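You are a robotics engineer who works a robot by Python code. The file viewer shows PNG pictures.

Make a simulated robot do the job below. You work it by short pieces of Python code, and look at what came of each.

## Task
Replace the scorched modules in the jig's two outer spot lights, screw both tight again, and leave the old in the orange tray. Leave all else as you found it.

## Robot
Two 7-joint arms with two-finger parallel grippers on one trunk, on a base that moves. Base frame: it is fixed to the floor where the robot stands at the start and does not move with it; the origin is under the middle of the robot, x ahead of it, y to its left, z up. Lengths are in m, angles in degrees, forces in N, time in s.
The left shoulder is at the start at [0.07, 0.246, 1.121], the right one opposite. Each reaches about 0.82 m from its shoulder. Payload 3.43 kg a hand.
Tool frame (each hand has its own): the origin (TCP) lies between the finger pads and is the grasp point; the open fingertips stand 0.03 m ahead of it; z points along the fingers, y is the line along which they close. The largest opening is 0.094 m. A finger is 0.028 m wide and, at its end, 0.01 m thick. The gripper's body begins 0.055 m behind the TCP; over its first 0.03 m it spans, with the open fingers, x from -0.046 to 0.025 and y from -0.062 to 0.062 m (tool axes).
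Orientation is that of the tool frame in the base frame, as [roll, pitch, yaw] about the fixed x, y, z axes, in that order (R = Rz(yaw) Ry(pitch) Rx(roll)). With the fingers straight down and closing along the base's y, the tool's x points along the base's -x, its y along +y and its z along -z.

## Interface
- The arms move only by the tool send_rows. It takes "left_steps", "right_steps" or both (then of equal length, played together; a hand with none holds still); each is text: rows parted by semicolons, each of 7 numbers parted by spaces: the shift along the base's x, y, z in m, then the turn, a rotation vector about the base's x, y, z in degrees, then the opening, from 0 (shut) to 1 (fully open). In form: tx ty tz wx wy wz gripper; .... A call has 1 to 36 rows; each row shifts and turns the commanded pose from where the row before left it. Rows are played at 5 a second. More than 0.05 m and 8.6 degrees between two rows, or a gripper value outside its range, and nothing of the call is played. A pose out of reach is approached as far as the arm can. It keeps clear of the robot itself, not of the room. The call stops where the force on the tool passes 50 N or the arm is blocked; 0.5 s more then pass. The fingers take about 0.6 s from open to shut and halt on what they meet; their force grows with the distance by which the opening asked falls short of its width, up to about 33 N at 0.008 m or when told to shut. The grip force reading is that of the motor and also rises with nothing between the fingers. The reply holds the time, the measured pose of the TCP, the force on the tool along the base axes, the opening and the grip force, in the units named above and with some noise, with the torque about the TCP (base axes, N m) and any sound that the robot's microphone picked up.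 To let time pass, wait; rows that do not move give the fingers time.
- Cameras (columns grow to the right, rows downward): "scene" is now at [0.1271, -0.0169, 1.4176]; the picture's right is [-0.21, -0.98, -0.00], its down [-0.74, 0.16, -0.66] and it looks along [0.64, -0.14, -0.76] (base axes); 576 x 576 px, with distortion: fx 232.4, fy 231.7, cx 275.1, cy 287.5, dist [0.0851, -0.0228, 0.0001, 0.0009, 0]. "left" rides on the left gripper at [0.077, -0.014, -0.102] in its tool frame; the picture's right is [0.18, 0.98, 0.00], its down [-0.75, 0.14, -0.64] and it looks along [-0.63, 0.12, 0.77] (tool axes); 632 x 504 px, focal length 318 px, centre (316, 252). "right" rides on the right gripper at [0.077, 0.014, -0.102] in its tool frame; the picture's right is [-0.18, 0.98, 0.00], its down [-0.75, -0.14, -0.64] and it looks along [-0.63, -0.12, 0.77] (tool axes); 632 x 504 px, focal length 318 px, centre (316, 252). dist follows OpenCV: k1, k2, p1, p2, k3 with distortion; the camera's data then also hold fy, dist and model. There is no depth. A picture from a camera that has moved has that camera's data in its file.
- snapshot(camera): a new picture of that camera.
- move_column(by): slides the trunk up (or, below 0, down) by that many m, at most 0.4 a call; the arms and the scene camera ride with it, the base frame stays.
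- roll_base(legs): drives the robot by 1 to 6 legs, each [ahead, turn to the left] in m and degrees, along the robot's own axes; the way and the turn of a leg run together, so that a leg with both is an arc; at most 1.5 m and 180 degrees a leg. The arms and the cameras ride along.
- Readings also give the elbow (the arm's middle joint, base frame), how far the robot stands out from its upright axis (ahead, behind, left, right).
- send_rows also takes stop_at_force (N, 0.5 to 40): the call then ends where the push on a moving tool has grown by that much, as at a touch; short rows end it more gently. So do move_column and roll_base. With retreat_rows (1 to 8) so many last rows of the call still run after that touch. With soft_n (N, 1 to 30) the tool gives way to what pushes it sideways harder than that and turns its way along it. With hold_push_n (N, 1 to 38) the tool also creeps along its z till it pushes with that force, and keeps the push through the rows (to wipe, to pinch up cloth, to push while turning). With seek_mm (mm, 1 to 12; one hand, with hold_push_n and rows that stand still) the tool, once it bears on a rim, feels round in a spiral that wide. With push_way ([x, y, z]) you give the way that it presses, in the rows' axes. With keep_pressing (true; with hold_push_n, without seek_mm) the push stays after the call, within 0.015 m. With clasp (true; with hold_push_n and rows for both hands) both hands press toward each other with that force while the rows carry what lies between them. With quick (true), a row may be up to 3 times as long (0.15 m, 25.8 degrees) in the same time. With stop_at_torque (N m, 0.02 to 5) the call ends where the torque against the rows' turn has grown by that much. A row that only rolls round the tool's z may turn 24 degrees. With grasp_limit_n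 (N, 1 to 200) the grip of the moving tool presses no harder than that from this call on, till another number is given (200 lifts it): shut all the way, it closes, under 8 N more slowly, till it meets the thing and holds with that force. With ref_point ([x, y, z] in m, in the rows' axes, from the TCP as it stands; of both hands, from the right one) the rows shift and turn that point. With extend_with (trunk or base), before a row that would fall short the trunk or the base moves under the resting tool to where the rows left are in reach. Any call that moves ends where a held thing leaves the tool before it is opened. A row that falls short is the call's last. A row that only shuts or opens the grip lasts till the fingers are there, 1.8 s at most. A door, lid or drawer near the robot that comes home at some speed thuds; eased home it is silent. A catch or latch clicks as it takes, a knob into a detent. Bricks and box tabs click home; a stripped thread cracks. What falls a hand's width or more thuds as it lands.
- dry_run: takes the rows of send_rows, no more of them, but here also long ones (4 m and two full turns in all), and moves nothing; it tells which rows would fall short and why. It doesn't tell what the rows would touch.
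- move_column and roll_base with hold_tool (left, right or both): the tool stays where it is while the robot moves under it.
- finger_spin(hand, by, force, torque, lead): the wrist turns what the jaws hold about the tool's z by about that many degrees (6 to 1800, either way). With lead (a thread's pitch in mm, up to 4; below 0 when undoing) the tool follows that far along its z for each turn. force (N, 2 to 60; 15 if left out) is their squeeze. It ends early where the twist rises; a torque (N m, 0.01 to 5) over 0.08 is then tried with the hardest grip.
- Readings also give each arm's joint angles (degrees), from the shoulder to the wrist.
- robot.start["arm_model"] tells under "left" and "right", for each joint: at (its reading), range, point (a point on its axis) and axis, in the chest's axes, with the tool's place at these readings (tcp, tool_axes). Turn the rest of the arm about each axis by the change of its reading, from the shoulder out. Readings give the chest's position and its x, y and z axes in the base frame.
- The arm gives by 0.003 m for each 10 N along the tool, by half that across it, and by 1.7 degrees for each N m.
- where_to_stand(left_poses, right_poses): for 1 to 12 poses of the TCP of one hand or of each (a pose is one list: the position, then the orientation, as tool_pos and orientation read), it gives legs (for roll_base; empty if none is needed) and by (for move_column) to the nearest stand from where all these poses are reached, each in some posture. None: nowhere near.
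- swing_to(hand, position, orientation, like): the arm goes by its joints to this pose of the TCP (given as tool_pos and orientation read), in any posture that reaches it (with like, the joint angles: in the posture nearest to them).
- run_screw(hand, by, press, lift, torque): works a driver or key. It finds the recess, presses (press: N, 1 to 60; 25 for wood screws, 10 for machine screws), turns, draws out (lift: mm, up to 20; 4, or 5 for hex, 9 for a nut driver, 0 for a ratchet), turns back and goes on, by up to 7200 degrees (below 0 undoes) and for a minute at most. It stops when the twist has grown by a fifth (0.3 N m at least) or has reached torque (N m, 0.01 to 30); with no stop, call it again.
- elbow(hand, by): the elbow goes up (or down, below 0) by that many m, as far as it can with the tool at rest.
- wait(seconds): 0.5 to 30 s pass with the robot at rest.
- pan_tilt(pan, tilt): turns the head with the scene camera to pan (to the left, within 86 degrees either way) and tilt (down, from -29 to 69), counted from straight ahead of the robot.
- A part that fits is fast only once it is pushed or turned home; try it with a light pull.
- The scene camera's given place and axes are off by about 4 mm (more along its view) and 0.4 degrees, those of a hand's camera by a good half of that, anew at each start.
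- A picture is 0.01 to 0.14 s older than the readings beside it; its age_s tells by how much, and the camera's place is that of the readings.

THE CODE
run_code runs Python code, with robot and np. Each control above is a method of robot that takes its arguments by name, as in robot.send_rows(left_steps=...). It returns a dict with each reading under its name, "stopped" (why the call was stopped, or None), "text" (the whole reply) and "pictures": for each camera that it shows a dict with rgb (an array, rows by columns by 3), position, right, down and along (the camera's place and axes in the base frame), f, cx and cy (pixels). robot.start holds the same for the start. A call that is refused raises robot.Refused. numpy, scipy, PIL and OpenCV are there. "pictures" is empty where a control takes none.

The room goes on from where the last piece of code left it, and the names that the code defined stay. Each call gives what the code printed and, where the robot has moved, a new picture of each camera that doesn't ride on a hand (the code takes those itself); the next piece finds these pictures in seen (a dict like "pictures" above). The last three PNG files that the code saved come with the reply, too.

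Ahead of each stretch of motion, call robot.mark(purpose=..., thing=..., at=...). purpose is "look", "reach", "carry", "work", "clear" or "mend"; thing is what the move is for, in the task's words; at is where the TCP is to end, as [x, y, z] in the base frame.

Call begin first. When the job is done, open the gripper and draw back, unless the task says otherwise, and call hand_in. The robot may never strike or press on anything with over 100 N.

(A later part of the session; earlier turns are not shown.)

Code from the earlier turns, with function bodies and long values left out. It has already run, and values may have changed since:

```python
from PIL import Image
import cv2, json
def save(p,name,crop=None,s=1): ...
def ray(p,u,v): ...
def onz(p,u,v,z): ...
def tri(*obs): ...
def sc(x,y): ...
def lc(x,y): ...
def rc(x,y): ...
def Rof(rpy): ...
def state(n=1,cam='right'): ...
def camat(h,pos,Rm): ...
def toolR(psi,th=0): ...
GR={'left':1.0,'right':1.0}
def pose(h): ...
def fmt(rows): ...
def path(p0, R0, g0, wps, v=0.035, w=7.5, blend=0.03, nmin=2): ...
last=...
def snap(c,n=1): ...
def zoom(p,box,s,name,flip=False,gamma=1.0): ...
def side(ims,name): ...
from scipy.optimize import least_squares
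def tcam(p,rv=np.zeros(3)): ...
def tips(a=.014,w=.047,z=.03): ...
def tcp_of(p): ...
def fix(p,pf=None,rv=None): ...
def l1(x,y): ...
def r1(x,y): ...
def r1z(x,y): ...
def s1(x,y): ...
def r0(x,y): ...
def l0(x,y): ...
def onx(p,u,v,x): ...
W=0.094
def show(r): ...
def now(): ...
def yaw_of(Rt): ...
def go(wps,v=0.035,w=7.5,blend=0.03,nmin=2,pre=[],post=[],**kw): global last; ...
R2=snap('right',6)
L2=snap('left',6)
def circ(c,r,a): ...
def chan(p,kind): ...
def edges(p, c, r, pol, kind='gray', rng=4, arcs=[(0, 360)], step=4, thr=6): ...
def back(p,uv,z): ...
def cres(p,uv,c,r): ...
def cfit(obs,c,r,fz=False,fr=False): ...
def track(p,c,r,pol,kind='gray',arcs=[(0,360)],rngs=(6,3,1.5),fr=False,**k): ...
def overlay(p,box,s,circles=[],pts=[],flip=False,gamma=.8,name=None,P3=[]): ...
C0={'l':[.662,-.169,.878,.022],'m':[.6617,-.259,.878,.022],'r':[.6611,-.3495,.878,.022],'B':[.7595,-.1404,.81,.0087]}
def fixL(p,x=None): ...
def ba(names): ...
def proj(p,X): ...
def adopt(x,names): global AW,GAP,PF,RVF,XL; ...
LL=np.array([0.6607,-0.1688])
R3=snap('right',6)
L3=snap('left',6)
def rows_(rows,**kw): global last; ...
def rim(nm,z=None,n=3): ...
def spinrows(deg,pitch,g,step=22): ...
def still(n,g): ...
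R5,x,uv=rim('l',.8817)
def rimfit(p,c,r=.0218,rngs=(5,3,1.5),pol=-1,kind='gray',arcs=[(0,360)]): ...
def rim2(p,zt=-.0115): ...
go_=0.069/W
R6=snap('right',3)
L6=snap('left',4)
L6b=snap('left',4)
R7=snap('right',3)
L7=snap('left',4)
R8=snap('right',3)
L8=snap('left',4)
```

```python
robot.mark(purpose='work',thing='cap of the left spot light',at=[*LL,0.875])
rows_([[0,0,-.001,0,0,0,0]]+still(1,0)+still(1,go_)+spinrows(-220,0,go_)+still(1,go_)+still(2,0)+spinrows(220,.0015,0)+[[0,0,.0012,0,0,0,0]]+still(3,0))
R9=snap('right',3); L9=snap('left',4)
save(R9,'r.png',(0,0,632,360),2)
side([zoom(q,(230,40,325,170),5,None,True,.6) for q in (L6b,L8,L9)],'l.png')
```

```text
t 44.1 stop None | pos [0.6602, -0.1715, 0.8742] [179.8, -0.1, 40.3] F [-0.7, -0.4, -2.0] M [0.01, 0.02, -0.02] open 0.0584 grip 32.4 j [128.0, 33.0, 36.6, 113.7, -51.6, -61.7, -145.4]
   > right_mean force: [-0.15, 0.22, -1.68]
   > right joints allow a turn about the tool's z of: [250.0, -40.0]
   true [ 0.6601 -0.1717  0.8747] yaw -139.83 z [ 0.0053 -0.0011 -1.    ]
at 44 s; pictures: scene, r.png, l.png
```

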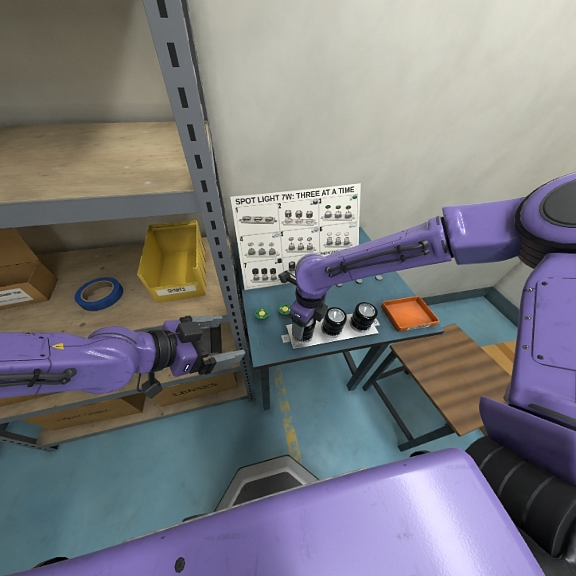

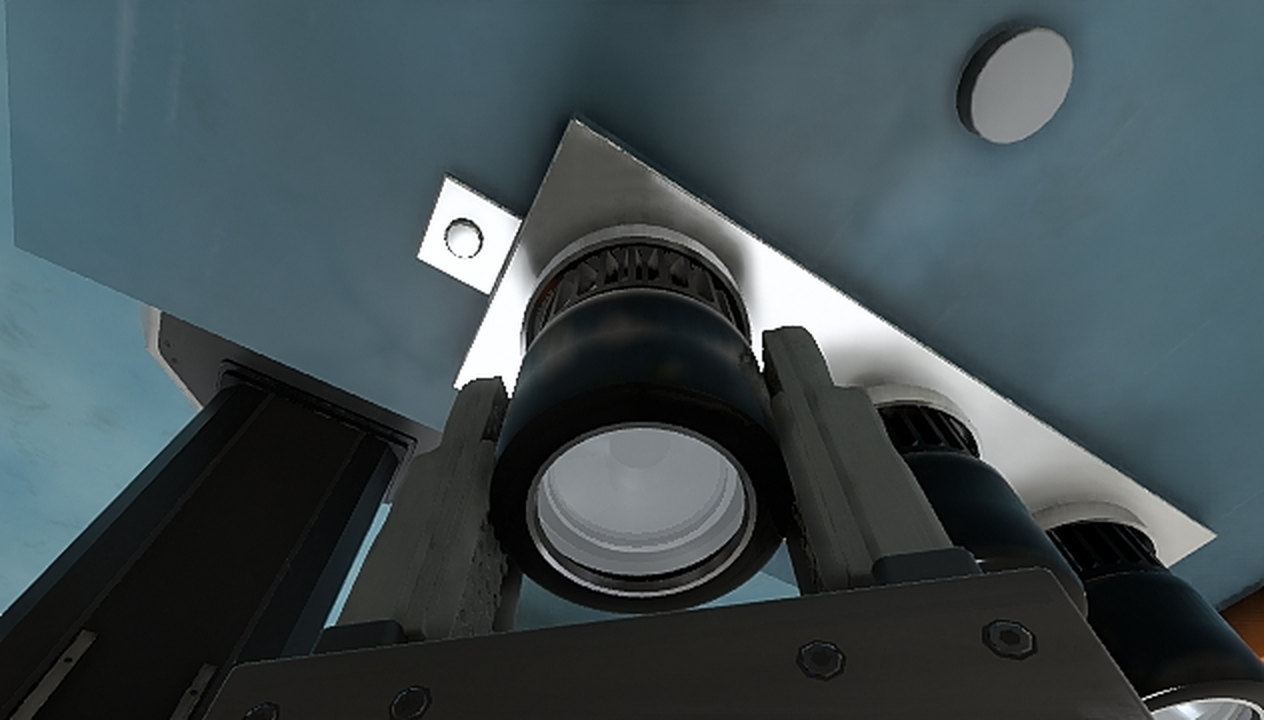

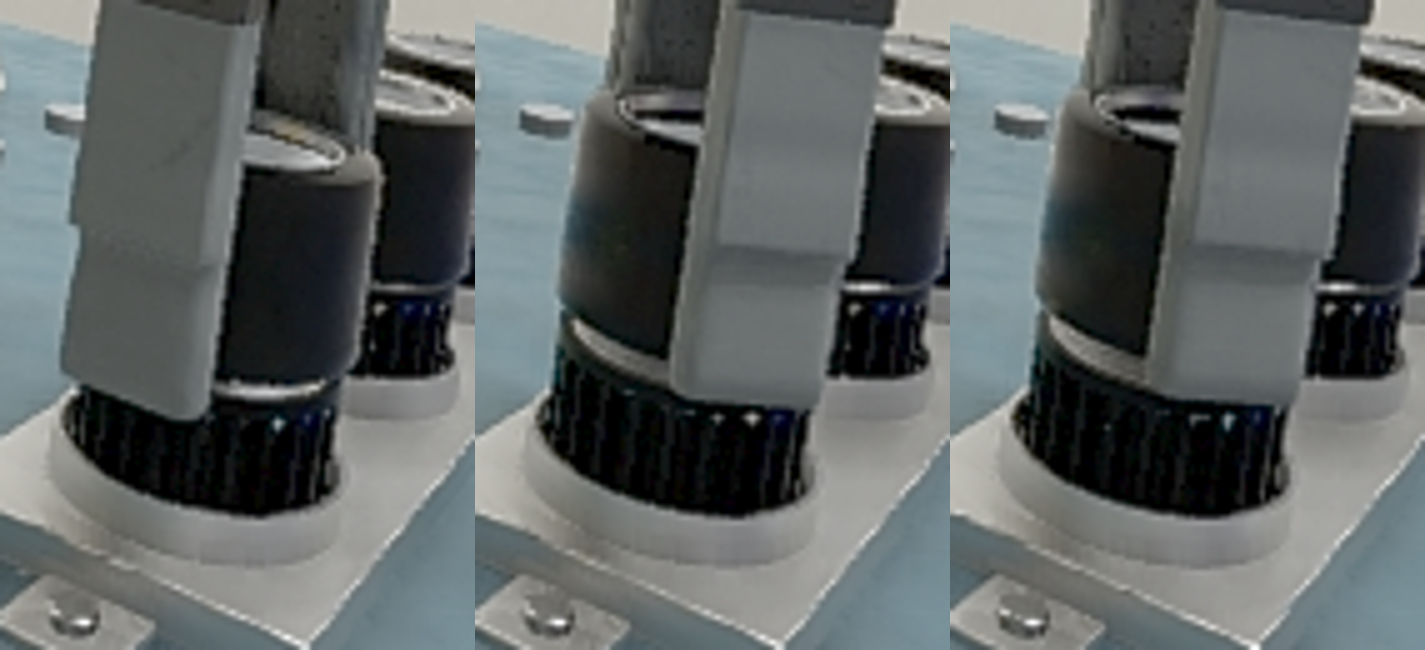

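```python
robot.mark(purpose='work',thing='cap of the left spot light',at=[*LL,0.876])
rows_([[0,0,-.0011,0,0,0,0]]+still(1,0)+still(1,go_)+spinrows(-220,0,go_)+still(1,go_)+still(2,0)+spinrows(220,.0015,0)+[[0,0,.0014,0,0,0,0]]+still(3,0))
R10=snap('right',3); L10=snap('left',4)
save(R10,'r.png',(0,0,632,360),2)
side([zoom(q,(230,40,325,170),5,None,True,.6) for q in (L6b,L9,L10)],'l.png')
```

```text
t 51.3 stop None | pos [0.66, -0.1719, 0.8773] [-180.0, 0.0, 40.3] F [1.0, 0.0, -0.8] M [-0.01, 0.02, -0.01] open 0.0587 grip 32.7 j [128.1, 33.2, 36.9, 113.7, -51.1, -62.4, -145.4]
   > right_mean force: [-0.04, -0.43, -0.62]
   > right joints allow a turn about the tool's z of: [250.0, -40.0]
   true [ 0.6608 -0.1689  0.8775] yaw -139.84 z [ 0.0007 -0.0003 -1.    ]
at 51 s; pictures: scene, r.png, l.png
```

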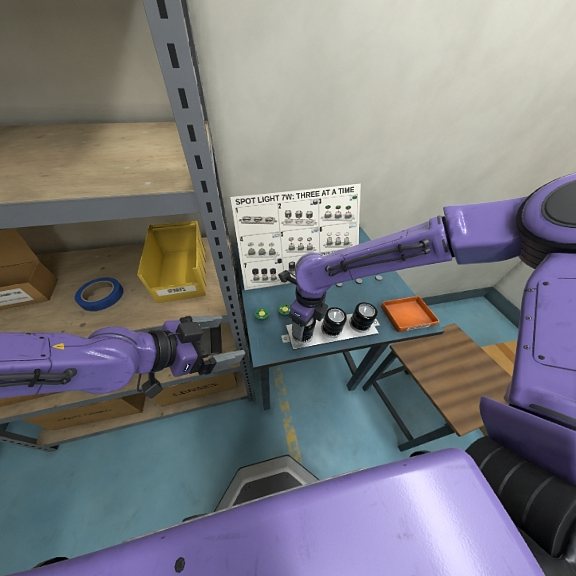

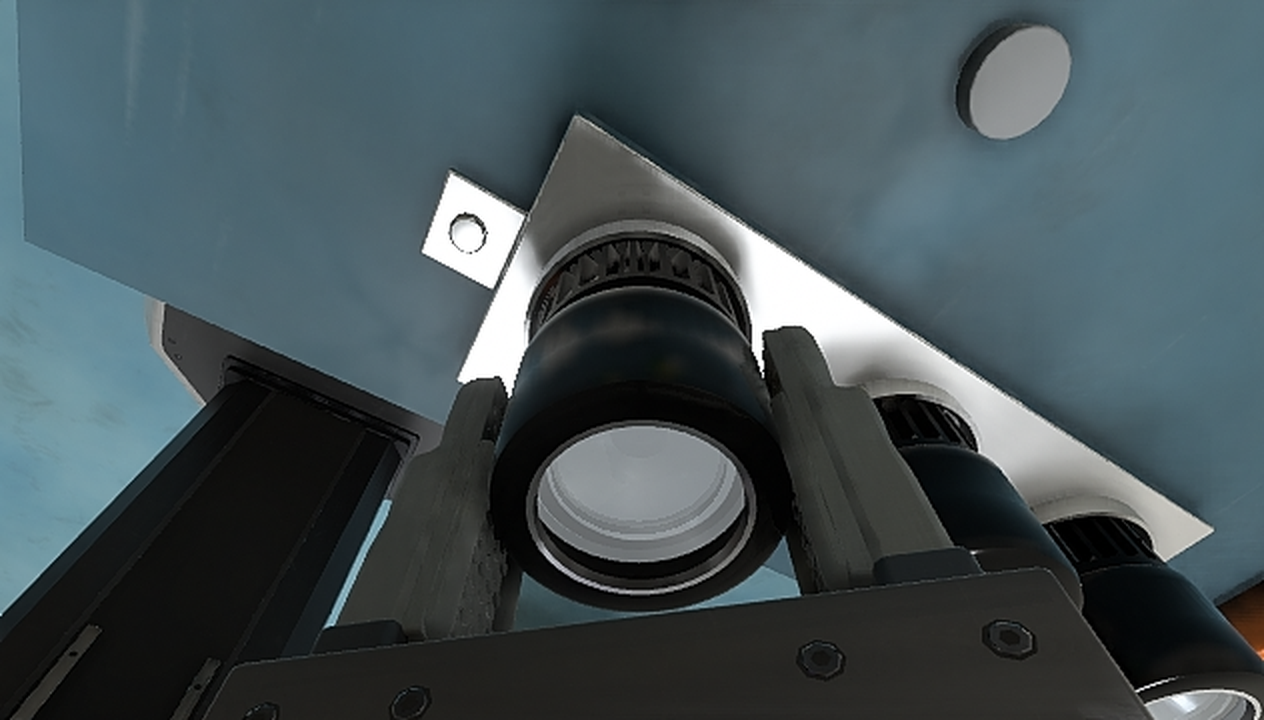

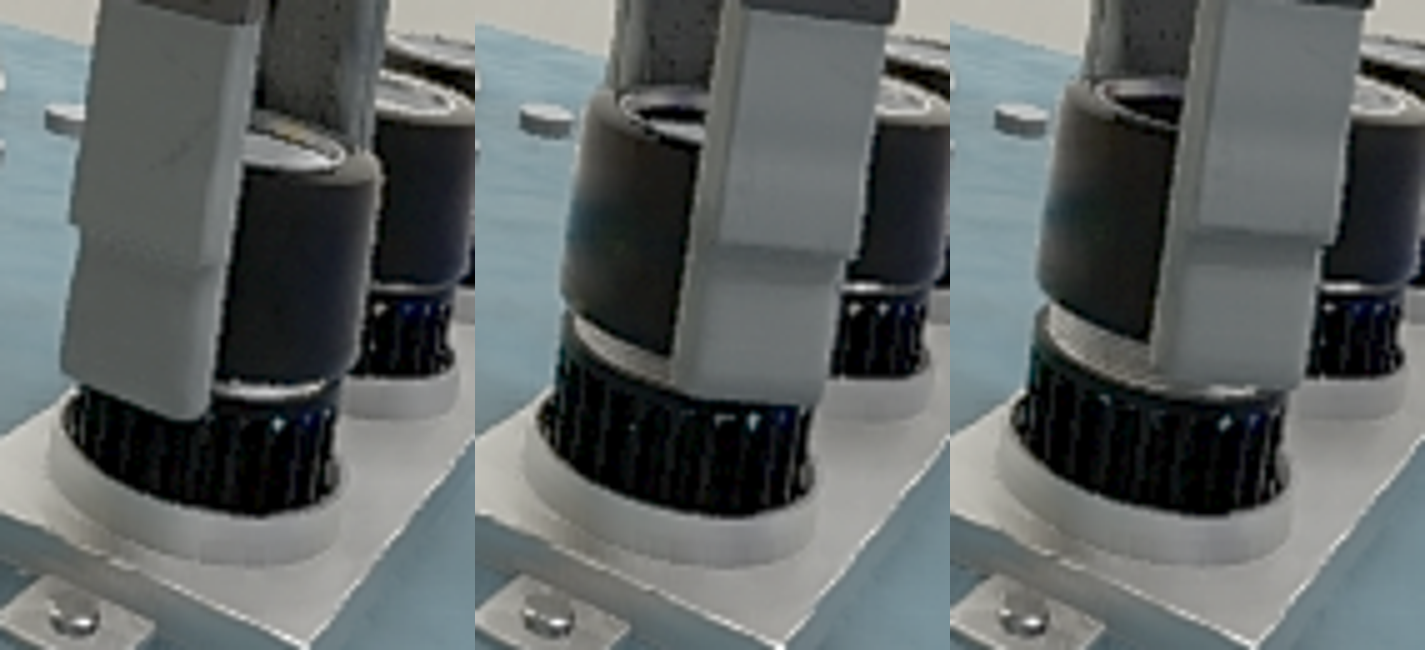

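```python
robot.mark(purpose='carry',thing='cap of the left spot light',at=[*LL,0.93])
rows_([[0,0,d,0,0,0,0] for d in (.003,.006,.008,.009,.009,.009,.008)])
R11=snap('right',4); L11=snap('left',8)
save(R11,'r.png',(0,0,632,360),2)
zoom(L11,(230,70,325,180),10,'l.png',True,.8)
```

```text
t 53.3 stop None | pos [0.6593, -0.1712, 0.9293] [-180.0, 0.0, 40.3] F [-0.6, -0.4, -0.9] M [0.02, 0.04, 0.03] open 0.0587 grip 33.1 j [135.0, 34.9, 38.4, 114.7, -43.1, -69.2, -146.1]
   > right joints allow a turn about the tool's z of: [250.0, -40.0]
   true [ 0.6593 -0.1695  0.9289] yaw -139.82 z [ 0.0005 -0.0001 -1.    ]
at 53 s; pictures: scene, r.png, l.png
```

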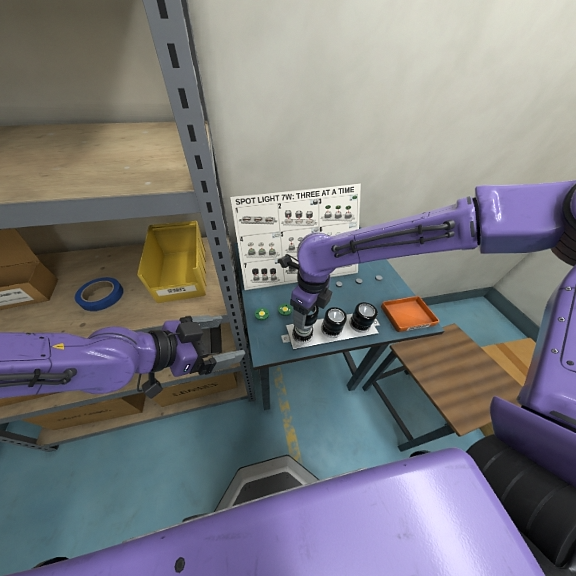

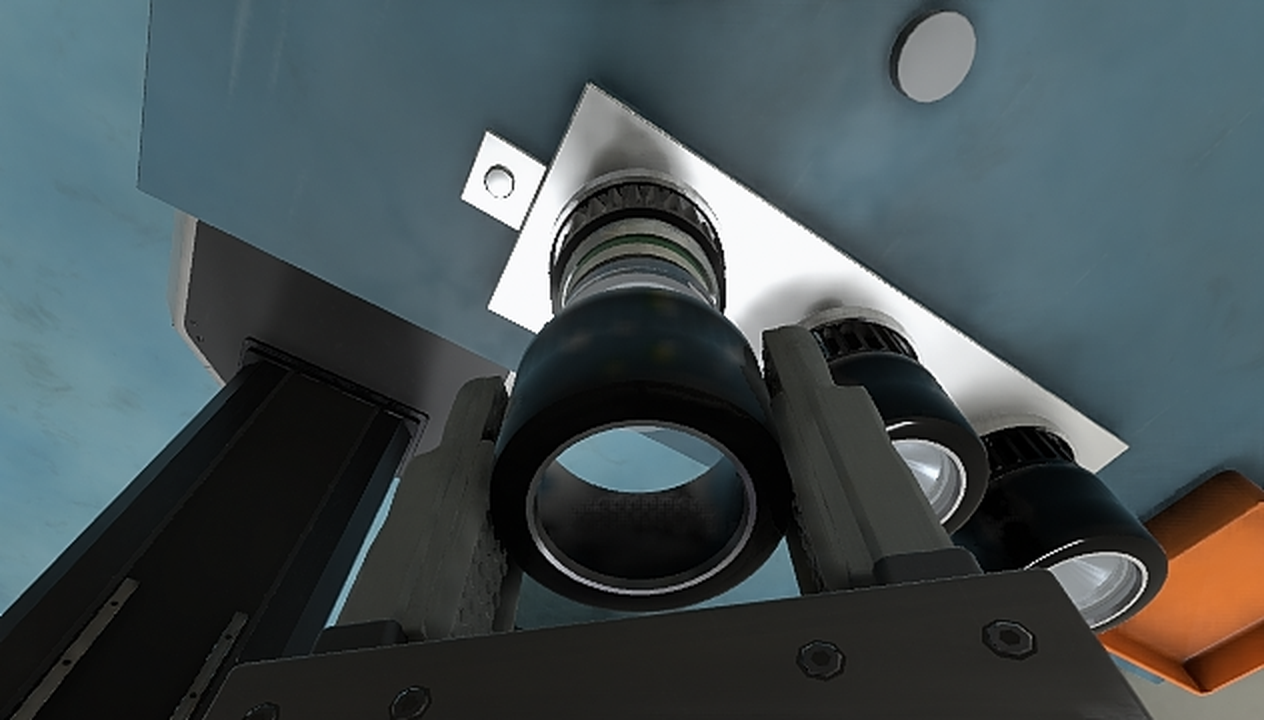

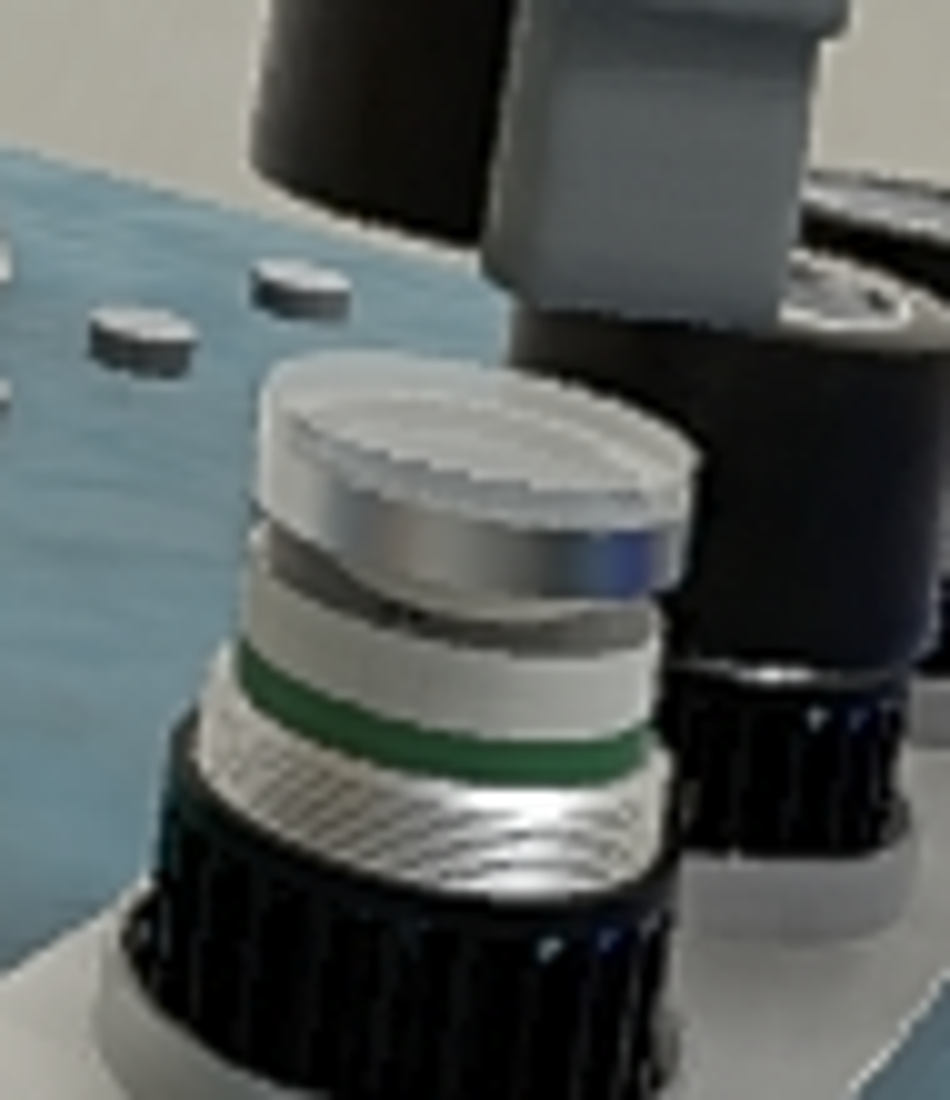

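```python
def relocL(p,names=('B','A','d0','d2','r')):
    # re-fit the small pose noise of the left camera from known circles
    q=fixL(p); obs=[]
    for n in names:
        c=C0[n]; uv=edges(q,c[:3],c[3],-1,'red',2); obs.append((c,uv))
    def F(x):
        qq=fixL(q,x); e=np.concatenate([cres(qq,uv,c[:3],c[3]) for c,uv in obs if len(uv)])
        return np.r_[np.sign(e)*np.sqrt(np.log1p((e/.3)**2))*.3,x[:3]/.0008,x[3:]/.001]
    f=least_squares(F,np.zeros(6),x_scale=.001); return fixL(q,f.x)
uv,y,m,n=track(fixL(L2),[.757,-.065,C0['B'][2]],.0087,-1,'red',rngs=(3,1.5,1.2),fr=True); C0['A']=y; print('A',y)
def sideview(q,cxy,zr=(.80,.89),half=.036,res=.0001,name=None,gamma=.8):
    # resample onto the vertical plane through the axis, facing the camera
    d=np.r_[cxy,0]-q['position']; d[2]=0; d/=np.linalg.norm(d); s=np.cross(d,[0,0,1.])
    a=np.arange(-half,half,res); z=np.arange(zr[1],zr[0],-res)
    X=np.r_[cxy,0]+a[None,:,None]*s+z[:,None,None]*np.array([0,0,1.])
    uv=proj(q,X.reshape(-1,3)).reshape(len(z),len(a),2).astype(np.float32)-.5
    im=cv2.remap(q['rgb'],uv[...,0],uv[...,1],cv2.INTER_CUBIC); im=(255*(im/255.)**gamma).astype(np.uint8)
    return im,a,z
def unroll(q,cxy,r,zr=(.83,.885),res=.0001,gamma=.8):
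    d=q['position'][:2]-cxy; a0=np.arctan2(d[1],d[0]); a=a0+np.linspace(-1.2,1.2,500); z=np.arange(zr[1],zr[0],-res)
    X=np.stack(np.broadcast_arrays(cxy[0]+r*np.cos(a)[None],cxy[1]+r*np.sin(a)[None],z[:,None]),-1)
    uv=proj(q,X.reshape(-1,3)).reshape(len(z),len(a),2).astype(np.float32)-.5
    im=cv2.remap(q['rgb'],uv[...,0],uv[...,1],cv2.INTER_CUBIC); im=(255*(im/255.)**gamma).astype(np.uint8)
    for zz in np.arange(np.ceil(zr[0]*200)/200,zr[1],.005):
        v=int(round((zr[1]-zz)/res)); cv2.line(im,(230,v),(270,v),(255,0,0),1); cv2.putText(im,'%.3f'%zz,(275,v+4),0,.45,(255,0,0),1)
    return im
q=relocL(L11); print(q['position']-fixL(L11)['position'])
im,a,z=sideview(q,LL,(.82,.92))
for rr in (-.025,-.0225,-.02,0,.02,.0225,.025):
    u=int(round((rr+.036)/.0001)); im[::6,u]=(255,0,0)
side([Image.fromarray(im),Image.fromarray(unroll(q,LL,.0223,res=.00006))],'l.png')
# table height from the jig's foot
def l2z(x,y): return (fixL(L2),470-x/5,200-y/5)
print('tab corner',tri(l2z(830,825),(fix(R2),811/2,199/2)),tri(l2z(716,772),(fix(R2),811/2,265/2)),'plate',tri(l2z(1033,798),(fix(R2),744/2,124/2)))
o,d=ray(*l2z(1023,848)); print(o+d*(.6227-o[0])/d[0])
Image.fromarray(np.hstack([unroll(q,C0['d0'][:2],.0108,(.79,.82),res=.00006),unroll(q,C0['B'][:2],.022,(.79,.82),res=.00006)])).save('b.png')
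```

```text
A [ 0.756  -0.0641  0.813   0.0087]
[-0.0002  0.0002  0.0002]
tab corner (array([ 0.6492, -0.1078,  0.8024]), [0.0001, 0.0001]) (array([ 0.6724, -0.1077,  0.8018]), [0.0, 0.0]) plate (array([ 0.621 , -0.1296,  0.8096]), [0.0003, 0.0003])
[ 0.6227 -0.1347  0.7979]
at 53 s; pictures: l.png, b.png
```

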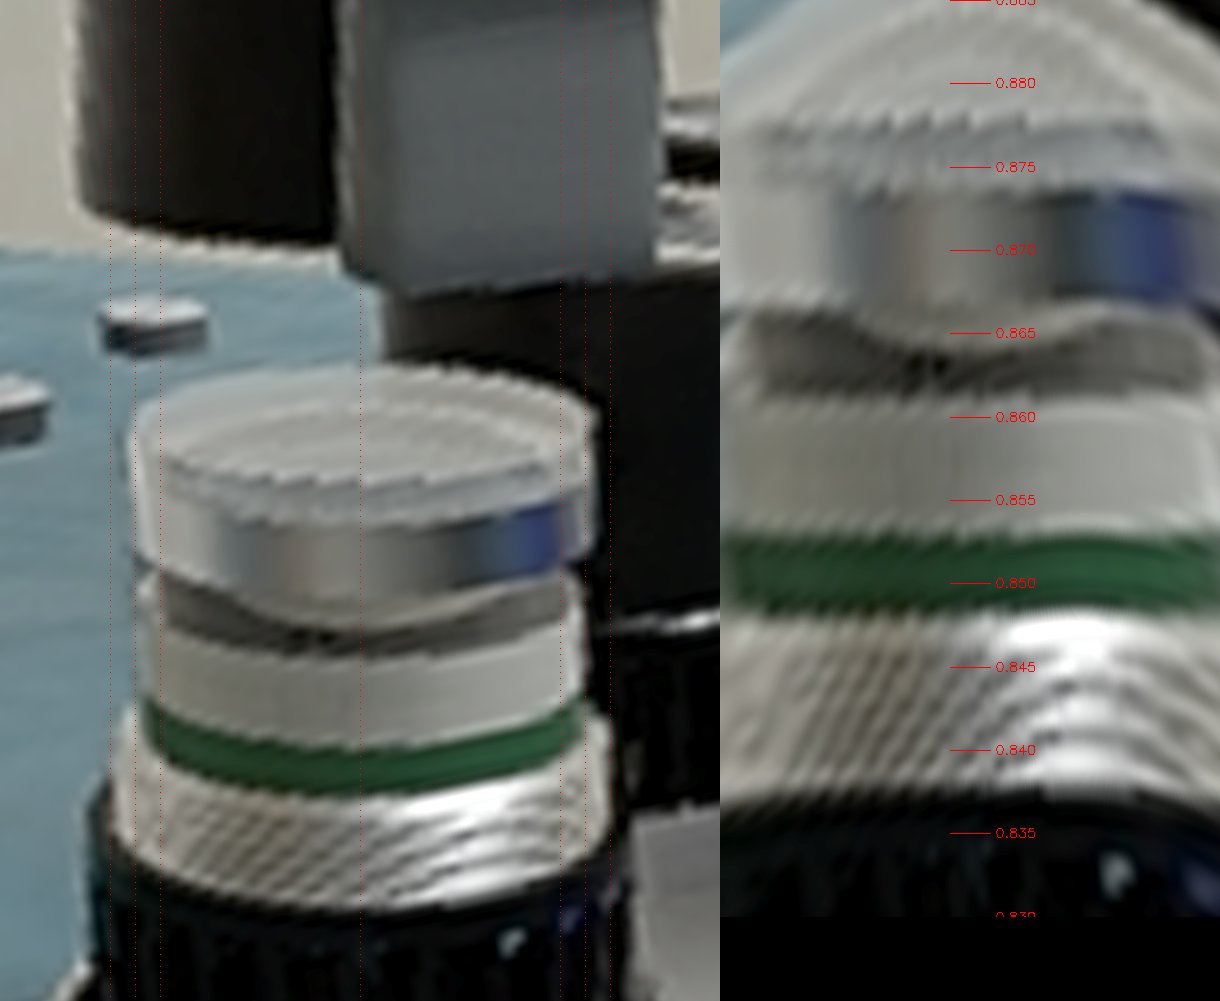

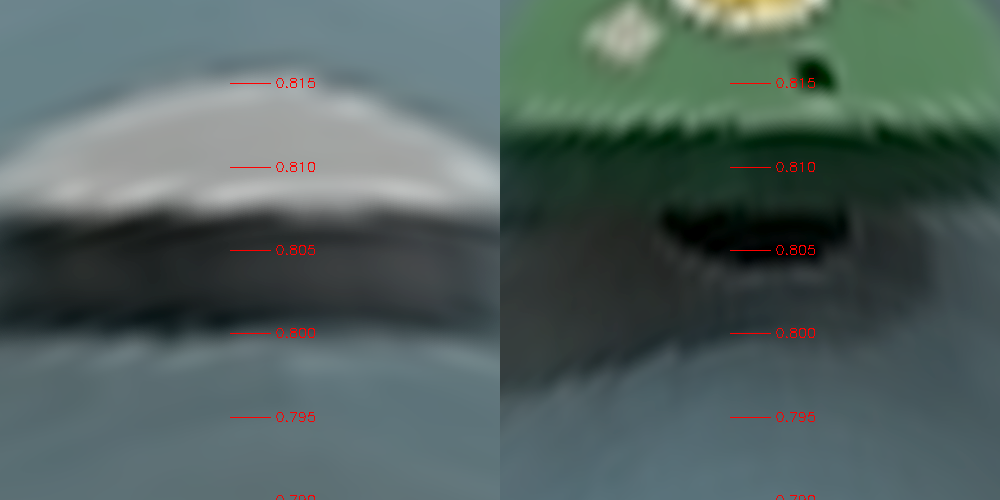

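```python
CMD=np.array([0.6600,-0.1693,0.9290,220.2])   # commanded x,y,z,yaw (dead reckoning)
LOG=[]
def rows_(rows,**kw):
    global last,CMD
    rows=[list(r) for r in rows]
    last=robot.send_rows(right_steps=fmt(rows),**kw); GR['right']=rows[-1][6]
    CMD=CMD+np.round(np.array(rows)[:,[0,1,2,5]],5).sum(0)
    show(last); t,Rt=now(); print('   cmd',CMD,'true-cmd',t-CMD[:3],'yaw %.2f'%yaw_of(Rt),'z',Rt[:,2],'rows',len(rows)); LOG.append((CMD.copy(),t,Rt,last)); return last
def plan(wps,v=.035,w=21,blend=.025,start=None,g0=None,vend=.008,v0=.012,acc=.014):
    # wps: [x,y,z,yaw,g]; rounded corners, eased speed
    s=np.r_[CMD if start is None else start,GR['right'] if g0 is None else g0]
    Pn=[s]
    for q in wps: Pn.append(np.array([Pn[-1][i] if (i>=len(q) or q[i] is None) else q[i] for i in range(5)],float))
    def ln(a,b): return max(np.linalg.norm((b-a)[:3]),abs(b[3]-a[3])/w*v,1e-9)
    pts=[Pn[0]]
    for i in range(1,len(Pn)-1):
        a=Pn[i]+(Pn[i-1]-Pn[i])*min(.5,blend/ln(Pn[i-1],Pn[i])); b=Pn[i]+(Pn[i+1]-Pn[i])*min(.5,blend/ln(Pn[i],Pn[i+1]))
        pts+=[(1-u)**2*a+2*u*(1-u)*Pn[i]+u*u*b for u in np.linspace(0,1,12)]
    pts.append(Pn[-1]); pts=np.array(pts); T=np.r_[0,np.cumsum([ln(a,b) for a,b in zip(pts[:-1],pts[1:])])]
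    for n in range(1,80):
        k=np.arange(n); st=np.minimum(np.minimum(v0+acc*k,vend+acc*(n-1-k)),v)
        if st.sum()>=T[-1]: break
    ts=np.r_[0,np.cumsum(st)/st.sum()*T[-1]]; Q=np.stack([np.interp(ts,T,pts[:,j]) for j in range(5)],1); d=np.diff(Q,axis=0)
    return [[*d[i,:3],0,0,d[i,3],float(np.clip(Q[i+1,4],0,1))] for i in range(n)]
PC=np.array([.765,-.365])
rw=plan([[.735,-.24,.929,110],[*PC,.915,0.2],[*PC,.8308]],vend=.004)+still(2,0)
t=robot.dry_run(right_steps=fmt(rw))['text'];print(t)
if t.startswith('every'):
    robot.mark(purpose='carry',thing='cap of the left spot light',at=[*PC,.8308])
    rows_(rw)
    R12=snap('right',4); L12=snap('left',6)
    save(R12,'r.png',(0,0,632,360),2)
    zoom(L12,(230,90,340,200),9,'l.png',True,.7)
```

```text
every row is in reach
Traceback (most recent call last):
  File "code31", line 31, in <module>
    rows_(rw)
    ~~~~~^^^^
  File "code31", line 7, in rows_
    last=robot.send_rows(right_steps=fmt(rows),**kw); GR['right']=rows[-1][6]
Refused: row 2 steps farther than a row can; nothing moved
at 53 s; pictures: scene
```

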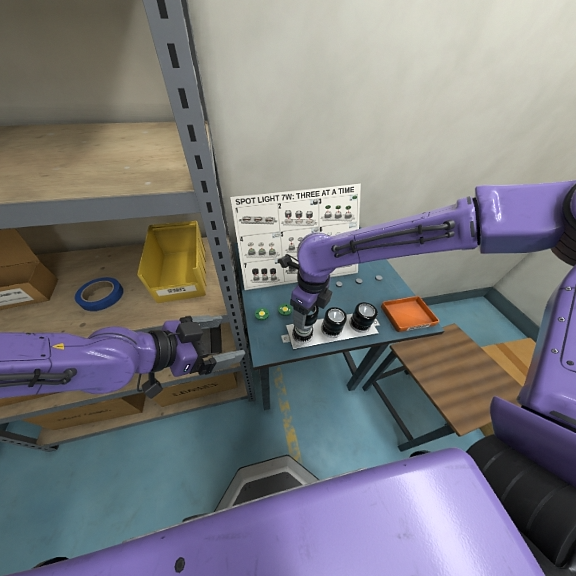

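```python
plan.__defaults__=(.035,8.4,.025,None,None,.008,.012,.014)
rw=plan([[.735,-.24,.929,110],[*PC,.905,0.2],[*PC,.8308]],vend=.004)+still(2,0)
print(len(rw))
robot.mark(purpose='carry',thing='cap of the left spot light',at=[*PC,.8308])
rows_(rw)
R12=snap('right',4); L12=snap('left',6)
save(R12,'r.png',(0,0,632,360),2)
zoom(L12,(230,90,340,200),9,'l.png',True,.7)
```

```text
33
t 60.0 stop None | pos [0.7647, -0.3671, 0.8295] [179.9, 0.0, -179.8] F [-0.4, -0.7, -0.5] M [0.0, -0.01, 0.02] open 0.0587 grip 33.1 j [123.6, 11.2, -8.3, 81.7, 13.9, -48.0, -2.5]
   > right_mean force: [0.04, 0.31, 0.2]
   > right joints allow a turn about the tool's z of: [200.0, -210.0]
   cmd [ 0.7649 -0.3649  0.8308  0.2001] true-cmd [-0.001  -0.0013 -0.0009] yaw 0.19 z [-0.0041  0.0029 -1.    ] rows 33
at 60 s; pictures: scene, r.png, l.png
```

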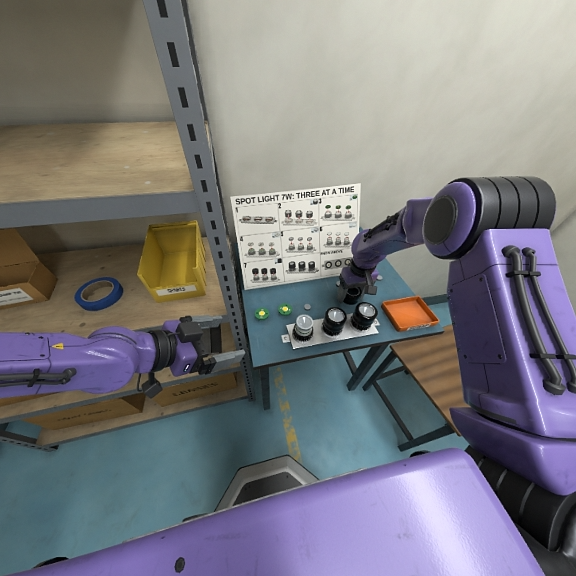

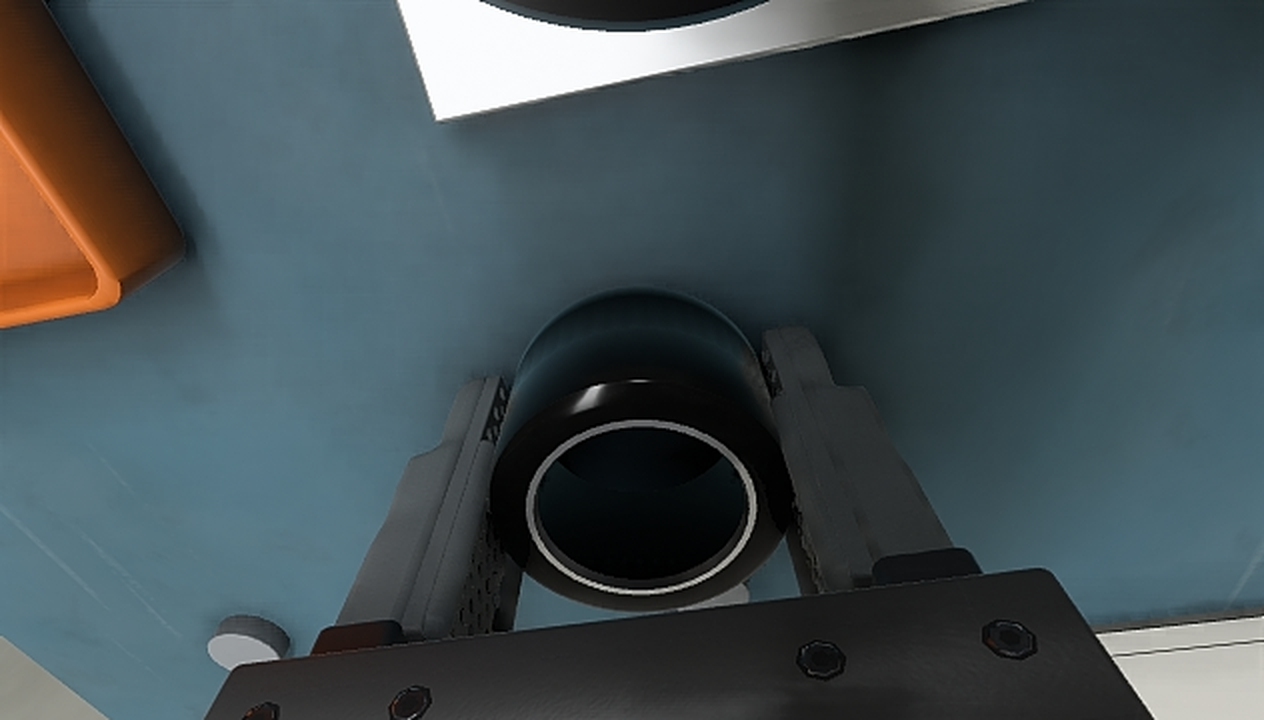

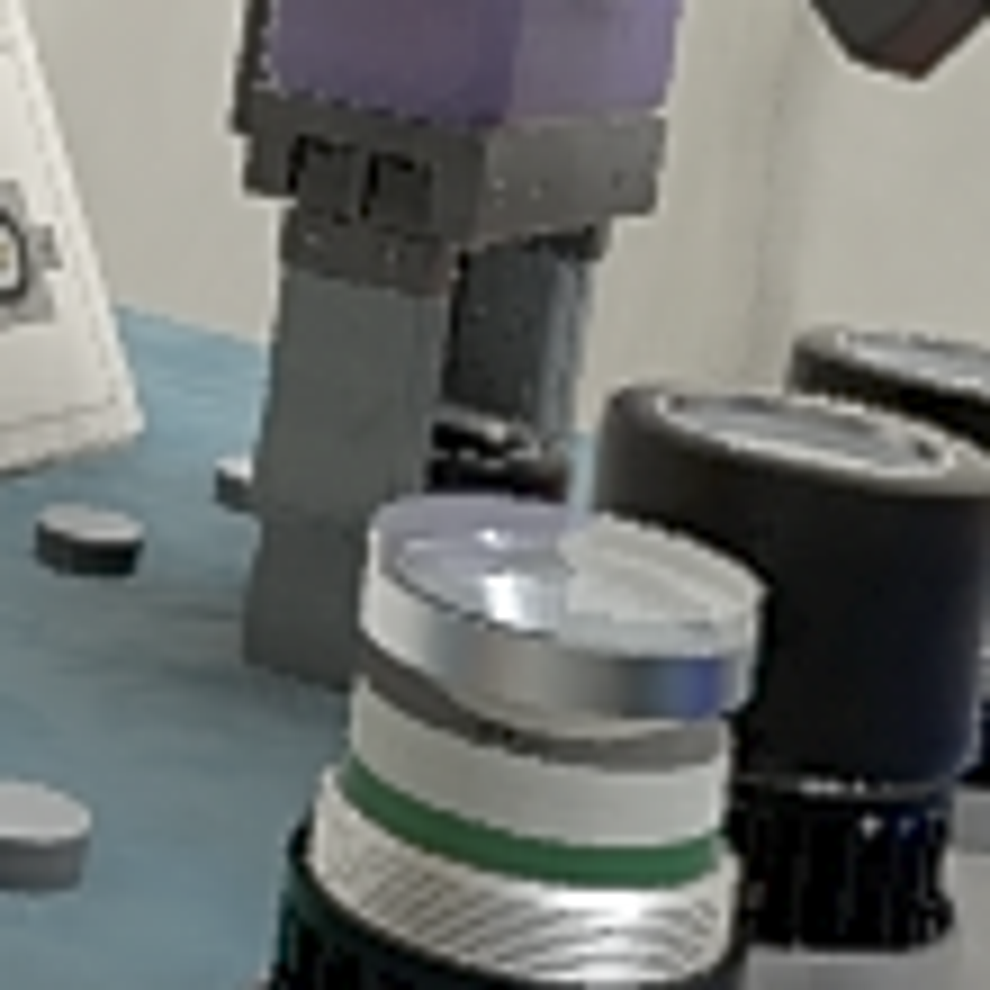

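```python
def intool(p,X):
    t,Rt=tcp_of(p); return Rt.T@(np.array(X[:3])-t)
t,Rt=tcp_of(R12); x,m,k,uv=rimfit(R12,t+Rt@[0,0,-.011]); print('held cap rim',intool(R12,x),m)
robot.mark(purpose='clear',thing='cap of the left spot light',at=[*PC,.8308])
rows_(still(1,.059/W)+still(1,.070/W))
R13=snap('right',4); t,Rt=tcp_of(R13); x,m,k,uv=rimfit(R13,t+Rt@[0,0,-.009],rngs=(8,3,1.5)); print('parked cap rim',intool(R13,x),x,m); CAPREL=intool(R13,x)
robot.mark(purpose='reach',thing='reflector and lens of the left spot light',at=[.66,-.1693,.922])
rows_(plan([[*PC,.93,None,.07/W],[.66,-.1693,.94,None,.06/W],[.66,-.1693,.922,None,.06/W]],blend=.03))
R14=snap('right',6); L14=snap('left',6)
zoom(R14,(200,70,440,280),5,'r.png')
```

```text
held cap rim [ 0.0003  0.0003 -0.0109] 0.103
t 60.6 stop None | pos [0.7648, -0.3671, 0.8295] [179.9, 0.0, -179.8] F [-0.6, -0.5, 0.7] M [0.02, -0.01, -0.02] open 0.0725 grip 0.1 j [123.6, 11.2, -8.3, 81.7, 13.9, -48.1, -2.5]
   > right_mean force: [0.08, -0.3, 0.13]
   > right joints allow a turn about the tool's z of: [200.0, -210.0]
   cmd [ 0.7649 -0.3649  0.8308  0.2001] true-cmd [-0.0009 -0.0013 -0.0009] yaw 0.18 z [-0.0044  0.0026 -1.    ] rows 2
parked cap rim [ 0.0003  0.0003 -0.0092] [ 0.7638 -0.3659  0.8392  0.0218] 0.096
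t 63.5 stop None | pos [0.6587, -0.1715, 0.9209] [179.9, -0.1, -179.8] F [-0.4, -0.1, -0.5] M [0.01, -0.01, -0.04] open 0.0606 grip 0.0 j [152.6, -10.0, 7.4, 114.5, 20.4, -43.6, 15.0]
   > right joints allow a turn about the tool's z of: [30.0, -260.0]
   cmd [ 0.66   -0.1693  0.922   0.2001] true-cmd [-0.0007  0.0002 -0.0011] yaw 0.22 z [-0.0049  0.0015 -1.    ] rows 12
at 64 s; pictures: scene, r.png
```

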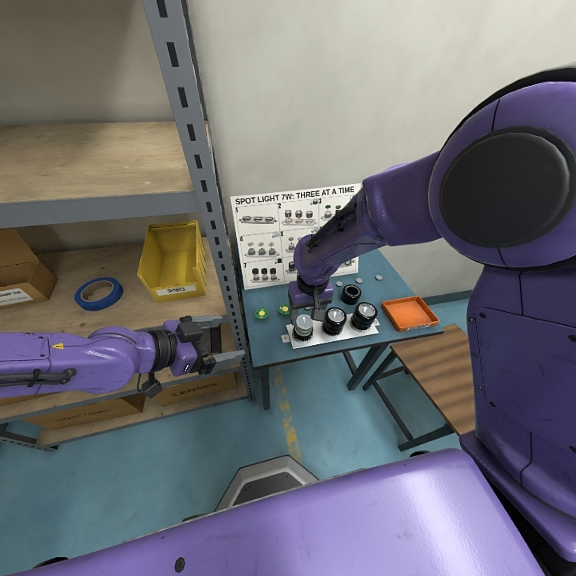

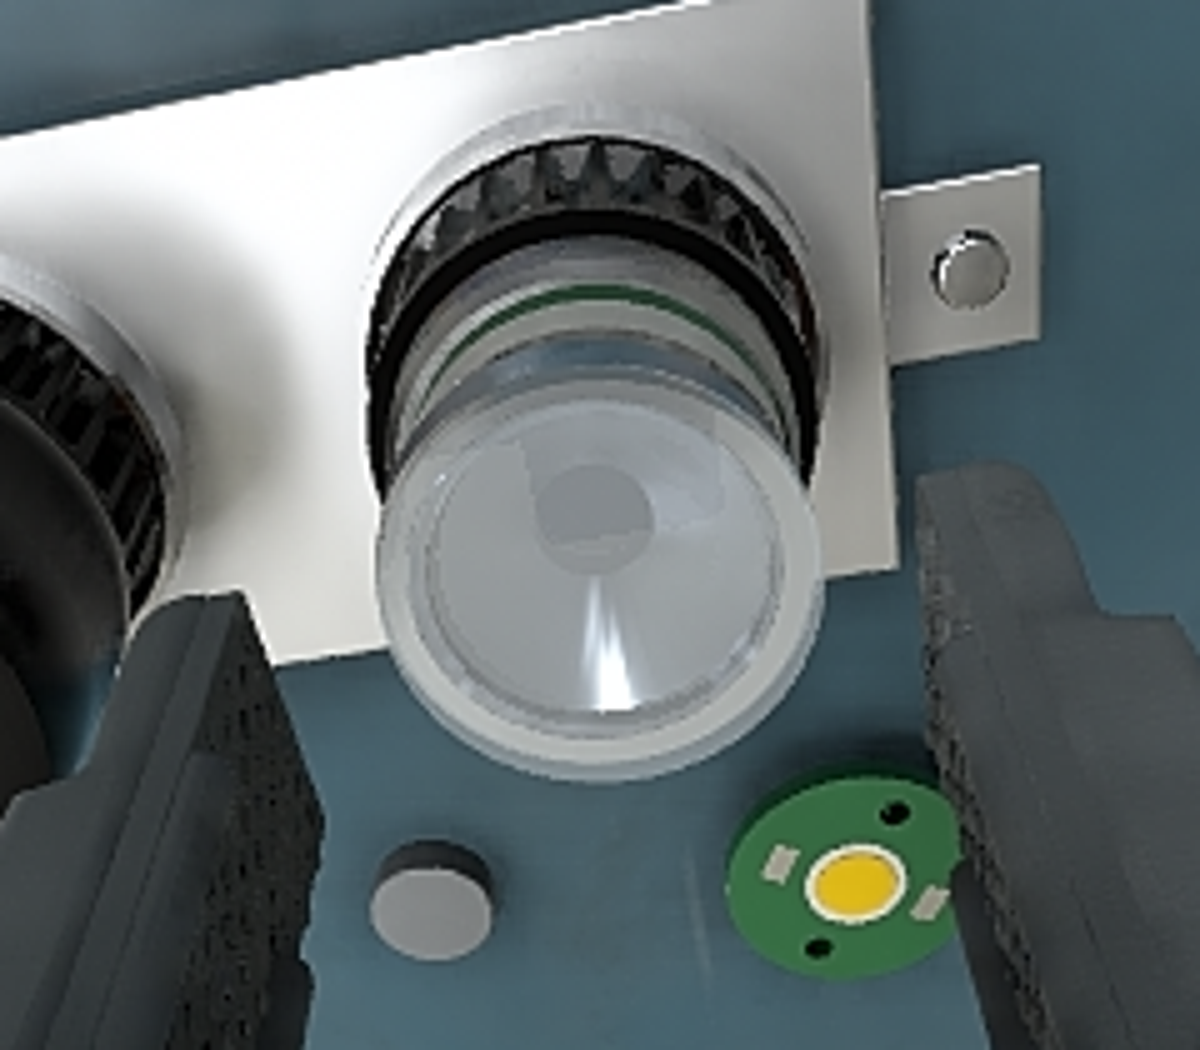

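```python
q=fix(R14); t,Rt=tcp_of(R14)
uv,x,m,n=track(q,[*LL,.877],.023,-1,'gray',arcs=[(-95,75)]); print('lens top',x,m,n,intool(R14,x)); 
uv2,x2,m,n=track(q,[*LL,.848],.022,-1,'gr',arcs=[(130,230)],rngs=(2,1.5),fr=True); print('module bottom',x2,m,n)
for nm in ('B','d0'):
    uv3,y,m,n=track(q,C0[nm][:3],C0[nm][3],-1,'red',rngs=(3,1.5)); print(nm,y,y-C0[nm],m,n)
uv3,y,m,n=track(q,C0['m'][:3],.0218,-1,rngs=(3,1.5)); print('m',y,y-C0['m'],m,n)
overlay(q,(250,80,390,240),7,circles=[x,x2],pts=[uv,uv2],name='r.png')
```

```text
lens top [ 0.66   -0.1687  0.877   0.0229] 0.095 40 [-0.001   0.0004  0.0439]
module bottom [ 0.6598 -0.1687  0.848   0.022 ] 0.051 16
B [ 0.756  -0.1404  0.813   0.0086] [-0.0016 -0.0003  0.     -0.0001] 0.089 90
d0 [ 0.7545 -0.2144  0.8075  0.0107] [-0.0013 -0.      0.     -0.0001] 0.099 90
m [ 0.6598 -0.2588  0.8806  0.0219] [-0.0008 -0.0001  0.     -0.0001] 0.117 90
at 64 s; pictures: r.png
```

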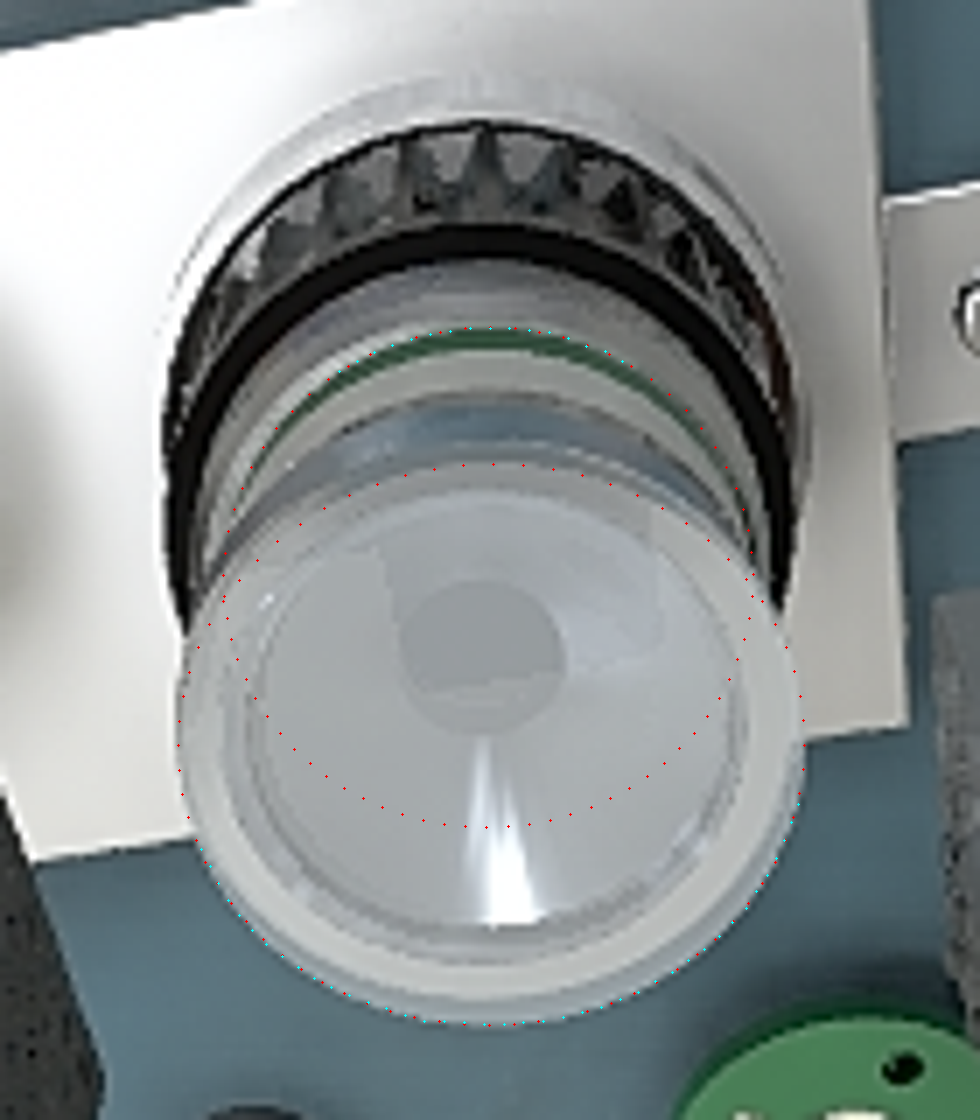

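```python
AL=np.array([.6606,-.1690])
robot.mark(purpose='reach',thing='reflector and lens of the left spot light',at=[*AL,.8951])
rows_(plan([[*AL,.8951,None,.054/W]],vend=.005))
def lensfit(p,zt=.017):
    t,Rt=tcp_of(p); q=fix(p); c=t+Rt@[0,0,zt]
    uv,x,m,n=track(q,c,.0229,-1,'gray',arcs=[(-75,60)],rngs=(6,3,1.5)); y,m2,n2=cfit([(q,uv)],x[:3],.0229,fr=True)
    print('   lens in tool',intool(p,x),'r %.4f'%x[3],m,n,'| by r',intool(p,y)); return x
R15=snap('right',4); x=lensfit(R15)
if np.abs(intool(R15,x)[:2]).max()<.0012:
    rows_(still(1,0),grasp_limit_n=14)
    R16=snap('right',4); x=lensfit(R16); L16=snap('left',4)
    side([zoom(R16,(220,90,420,280),4,None),zoom(L16,(230,70,325,180),7,None,True)],'r.png')
```

```text
t 64.5 stop None | pos [0.6596, -0.1713, 0.8939] [179.8, -0.1, -179.8] F [0.0, -0.7, -0.9] M [-0.01, 0.04, 0.0] open 0.0536 grip 0.0 j [148.3, -10.4, 7.1, 113.7, 19.5, -39.3, 13.6]
   > right joints allow a turn about the tool's z of: [30.0, -260.0]
   cmd [ 0.6606 -0.169   0.8951  0.2001] true-cmd [-0.0003 -0.0017 -0.0011] yaw 0.04 z [-0.0061  0.0021 -1.    ] rows 3
   lens in tool [0.0011 0.0002 0.017 ] r 0.0229 0.092 34 | by r [0.001  0.0002 0.0172]
t 65.2 stop None | pos [0.6596, -0.1711, 0.8938] [179.8, -0.1, -179.8] F [-0.5, 1.3, 1.4] M [0.0, -0.02, 0.01] open 0.0456 grip 12.9 j [148.2, -10.4, 7.1, 113.7, 19.5, -39.3, 13.6]
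   > right_mean force: [0.27, -0.03, 0.3]
   > right joints allow a turn about the tool's z of: [30.0, -260.0]
   cmd [ 0.6606 -0.169   0.8951  0.2001] true-cmd [-0.0003 -0.0016 -0.0012] yaw 0.06 z [-0.0059  0.0018 -1.    ] rows 1
   lens in tool [0.0011 0.0001 0.017 ] r 0.0231 0.095 34 | by r [0.0018 0.0002 0.016 ]
at 65 s; pictures: scene, r.png
```

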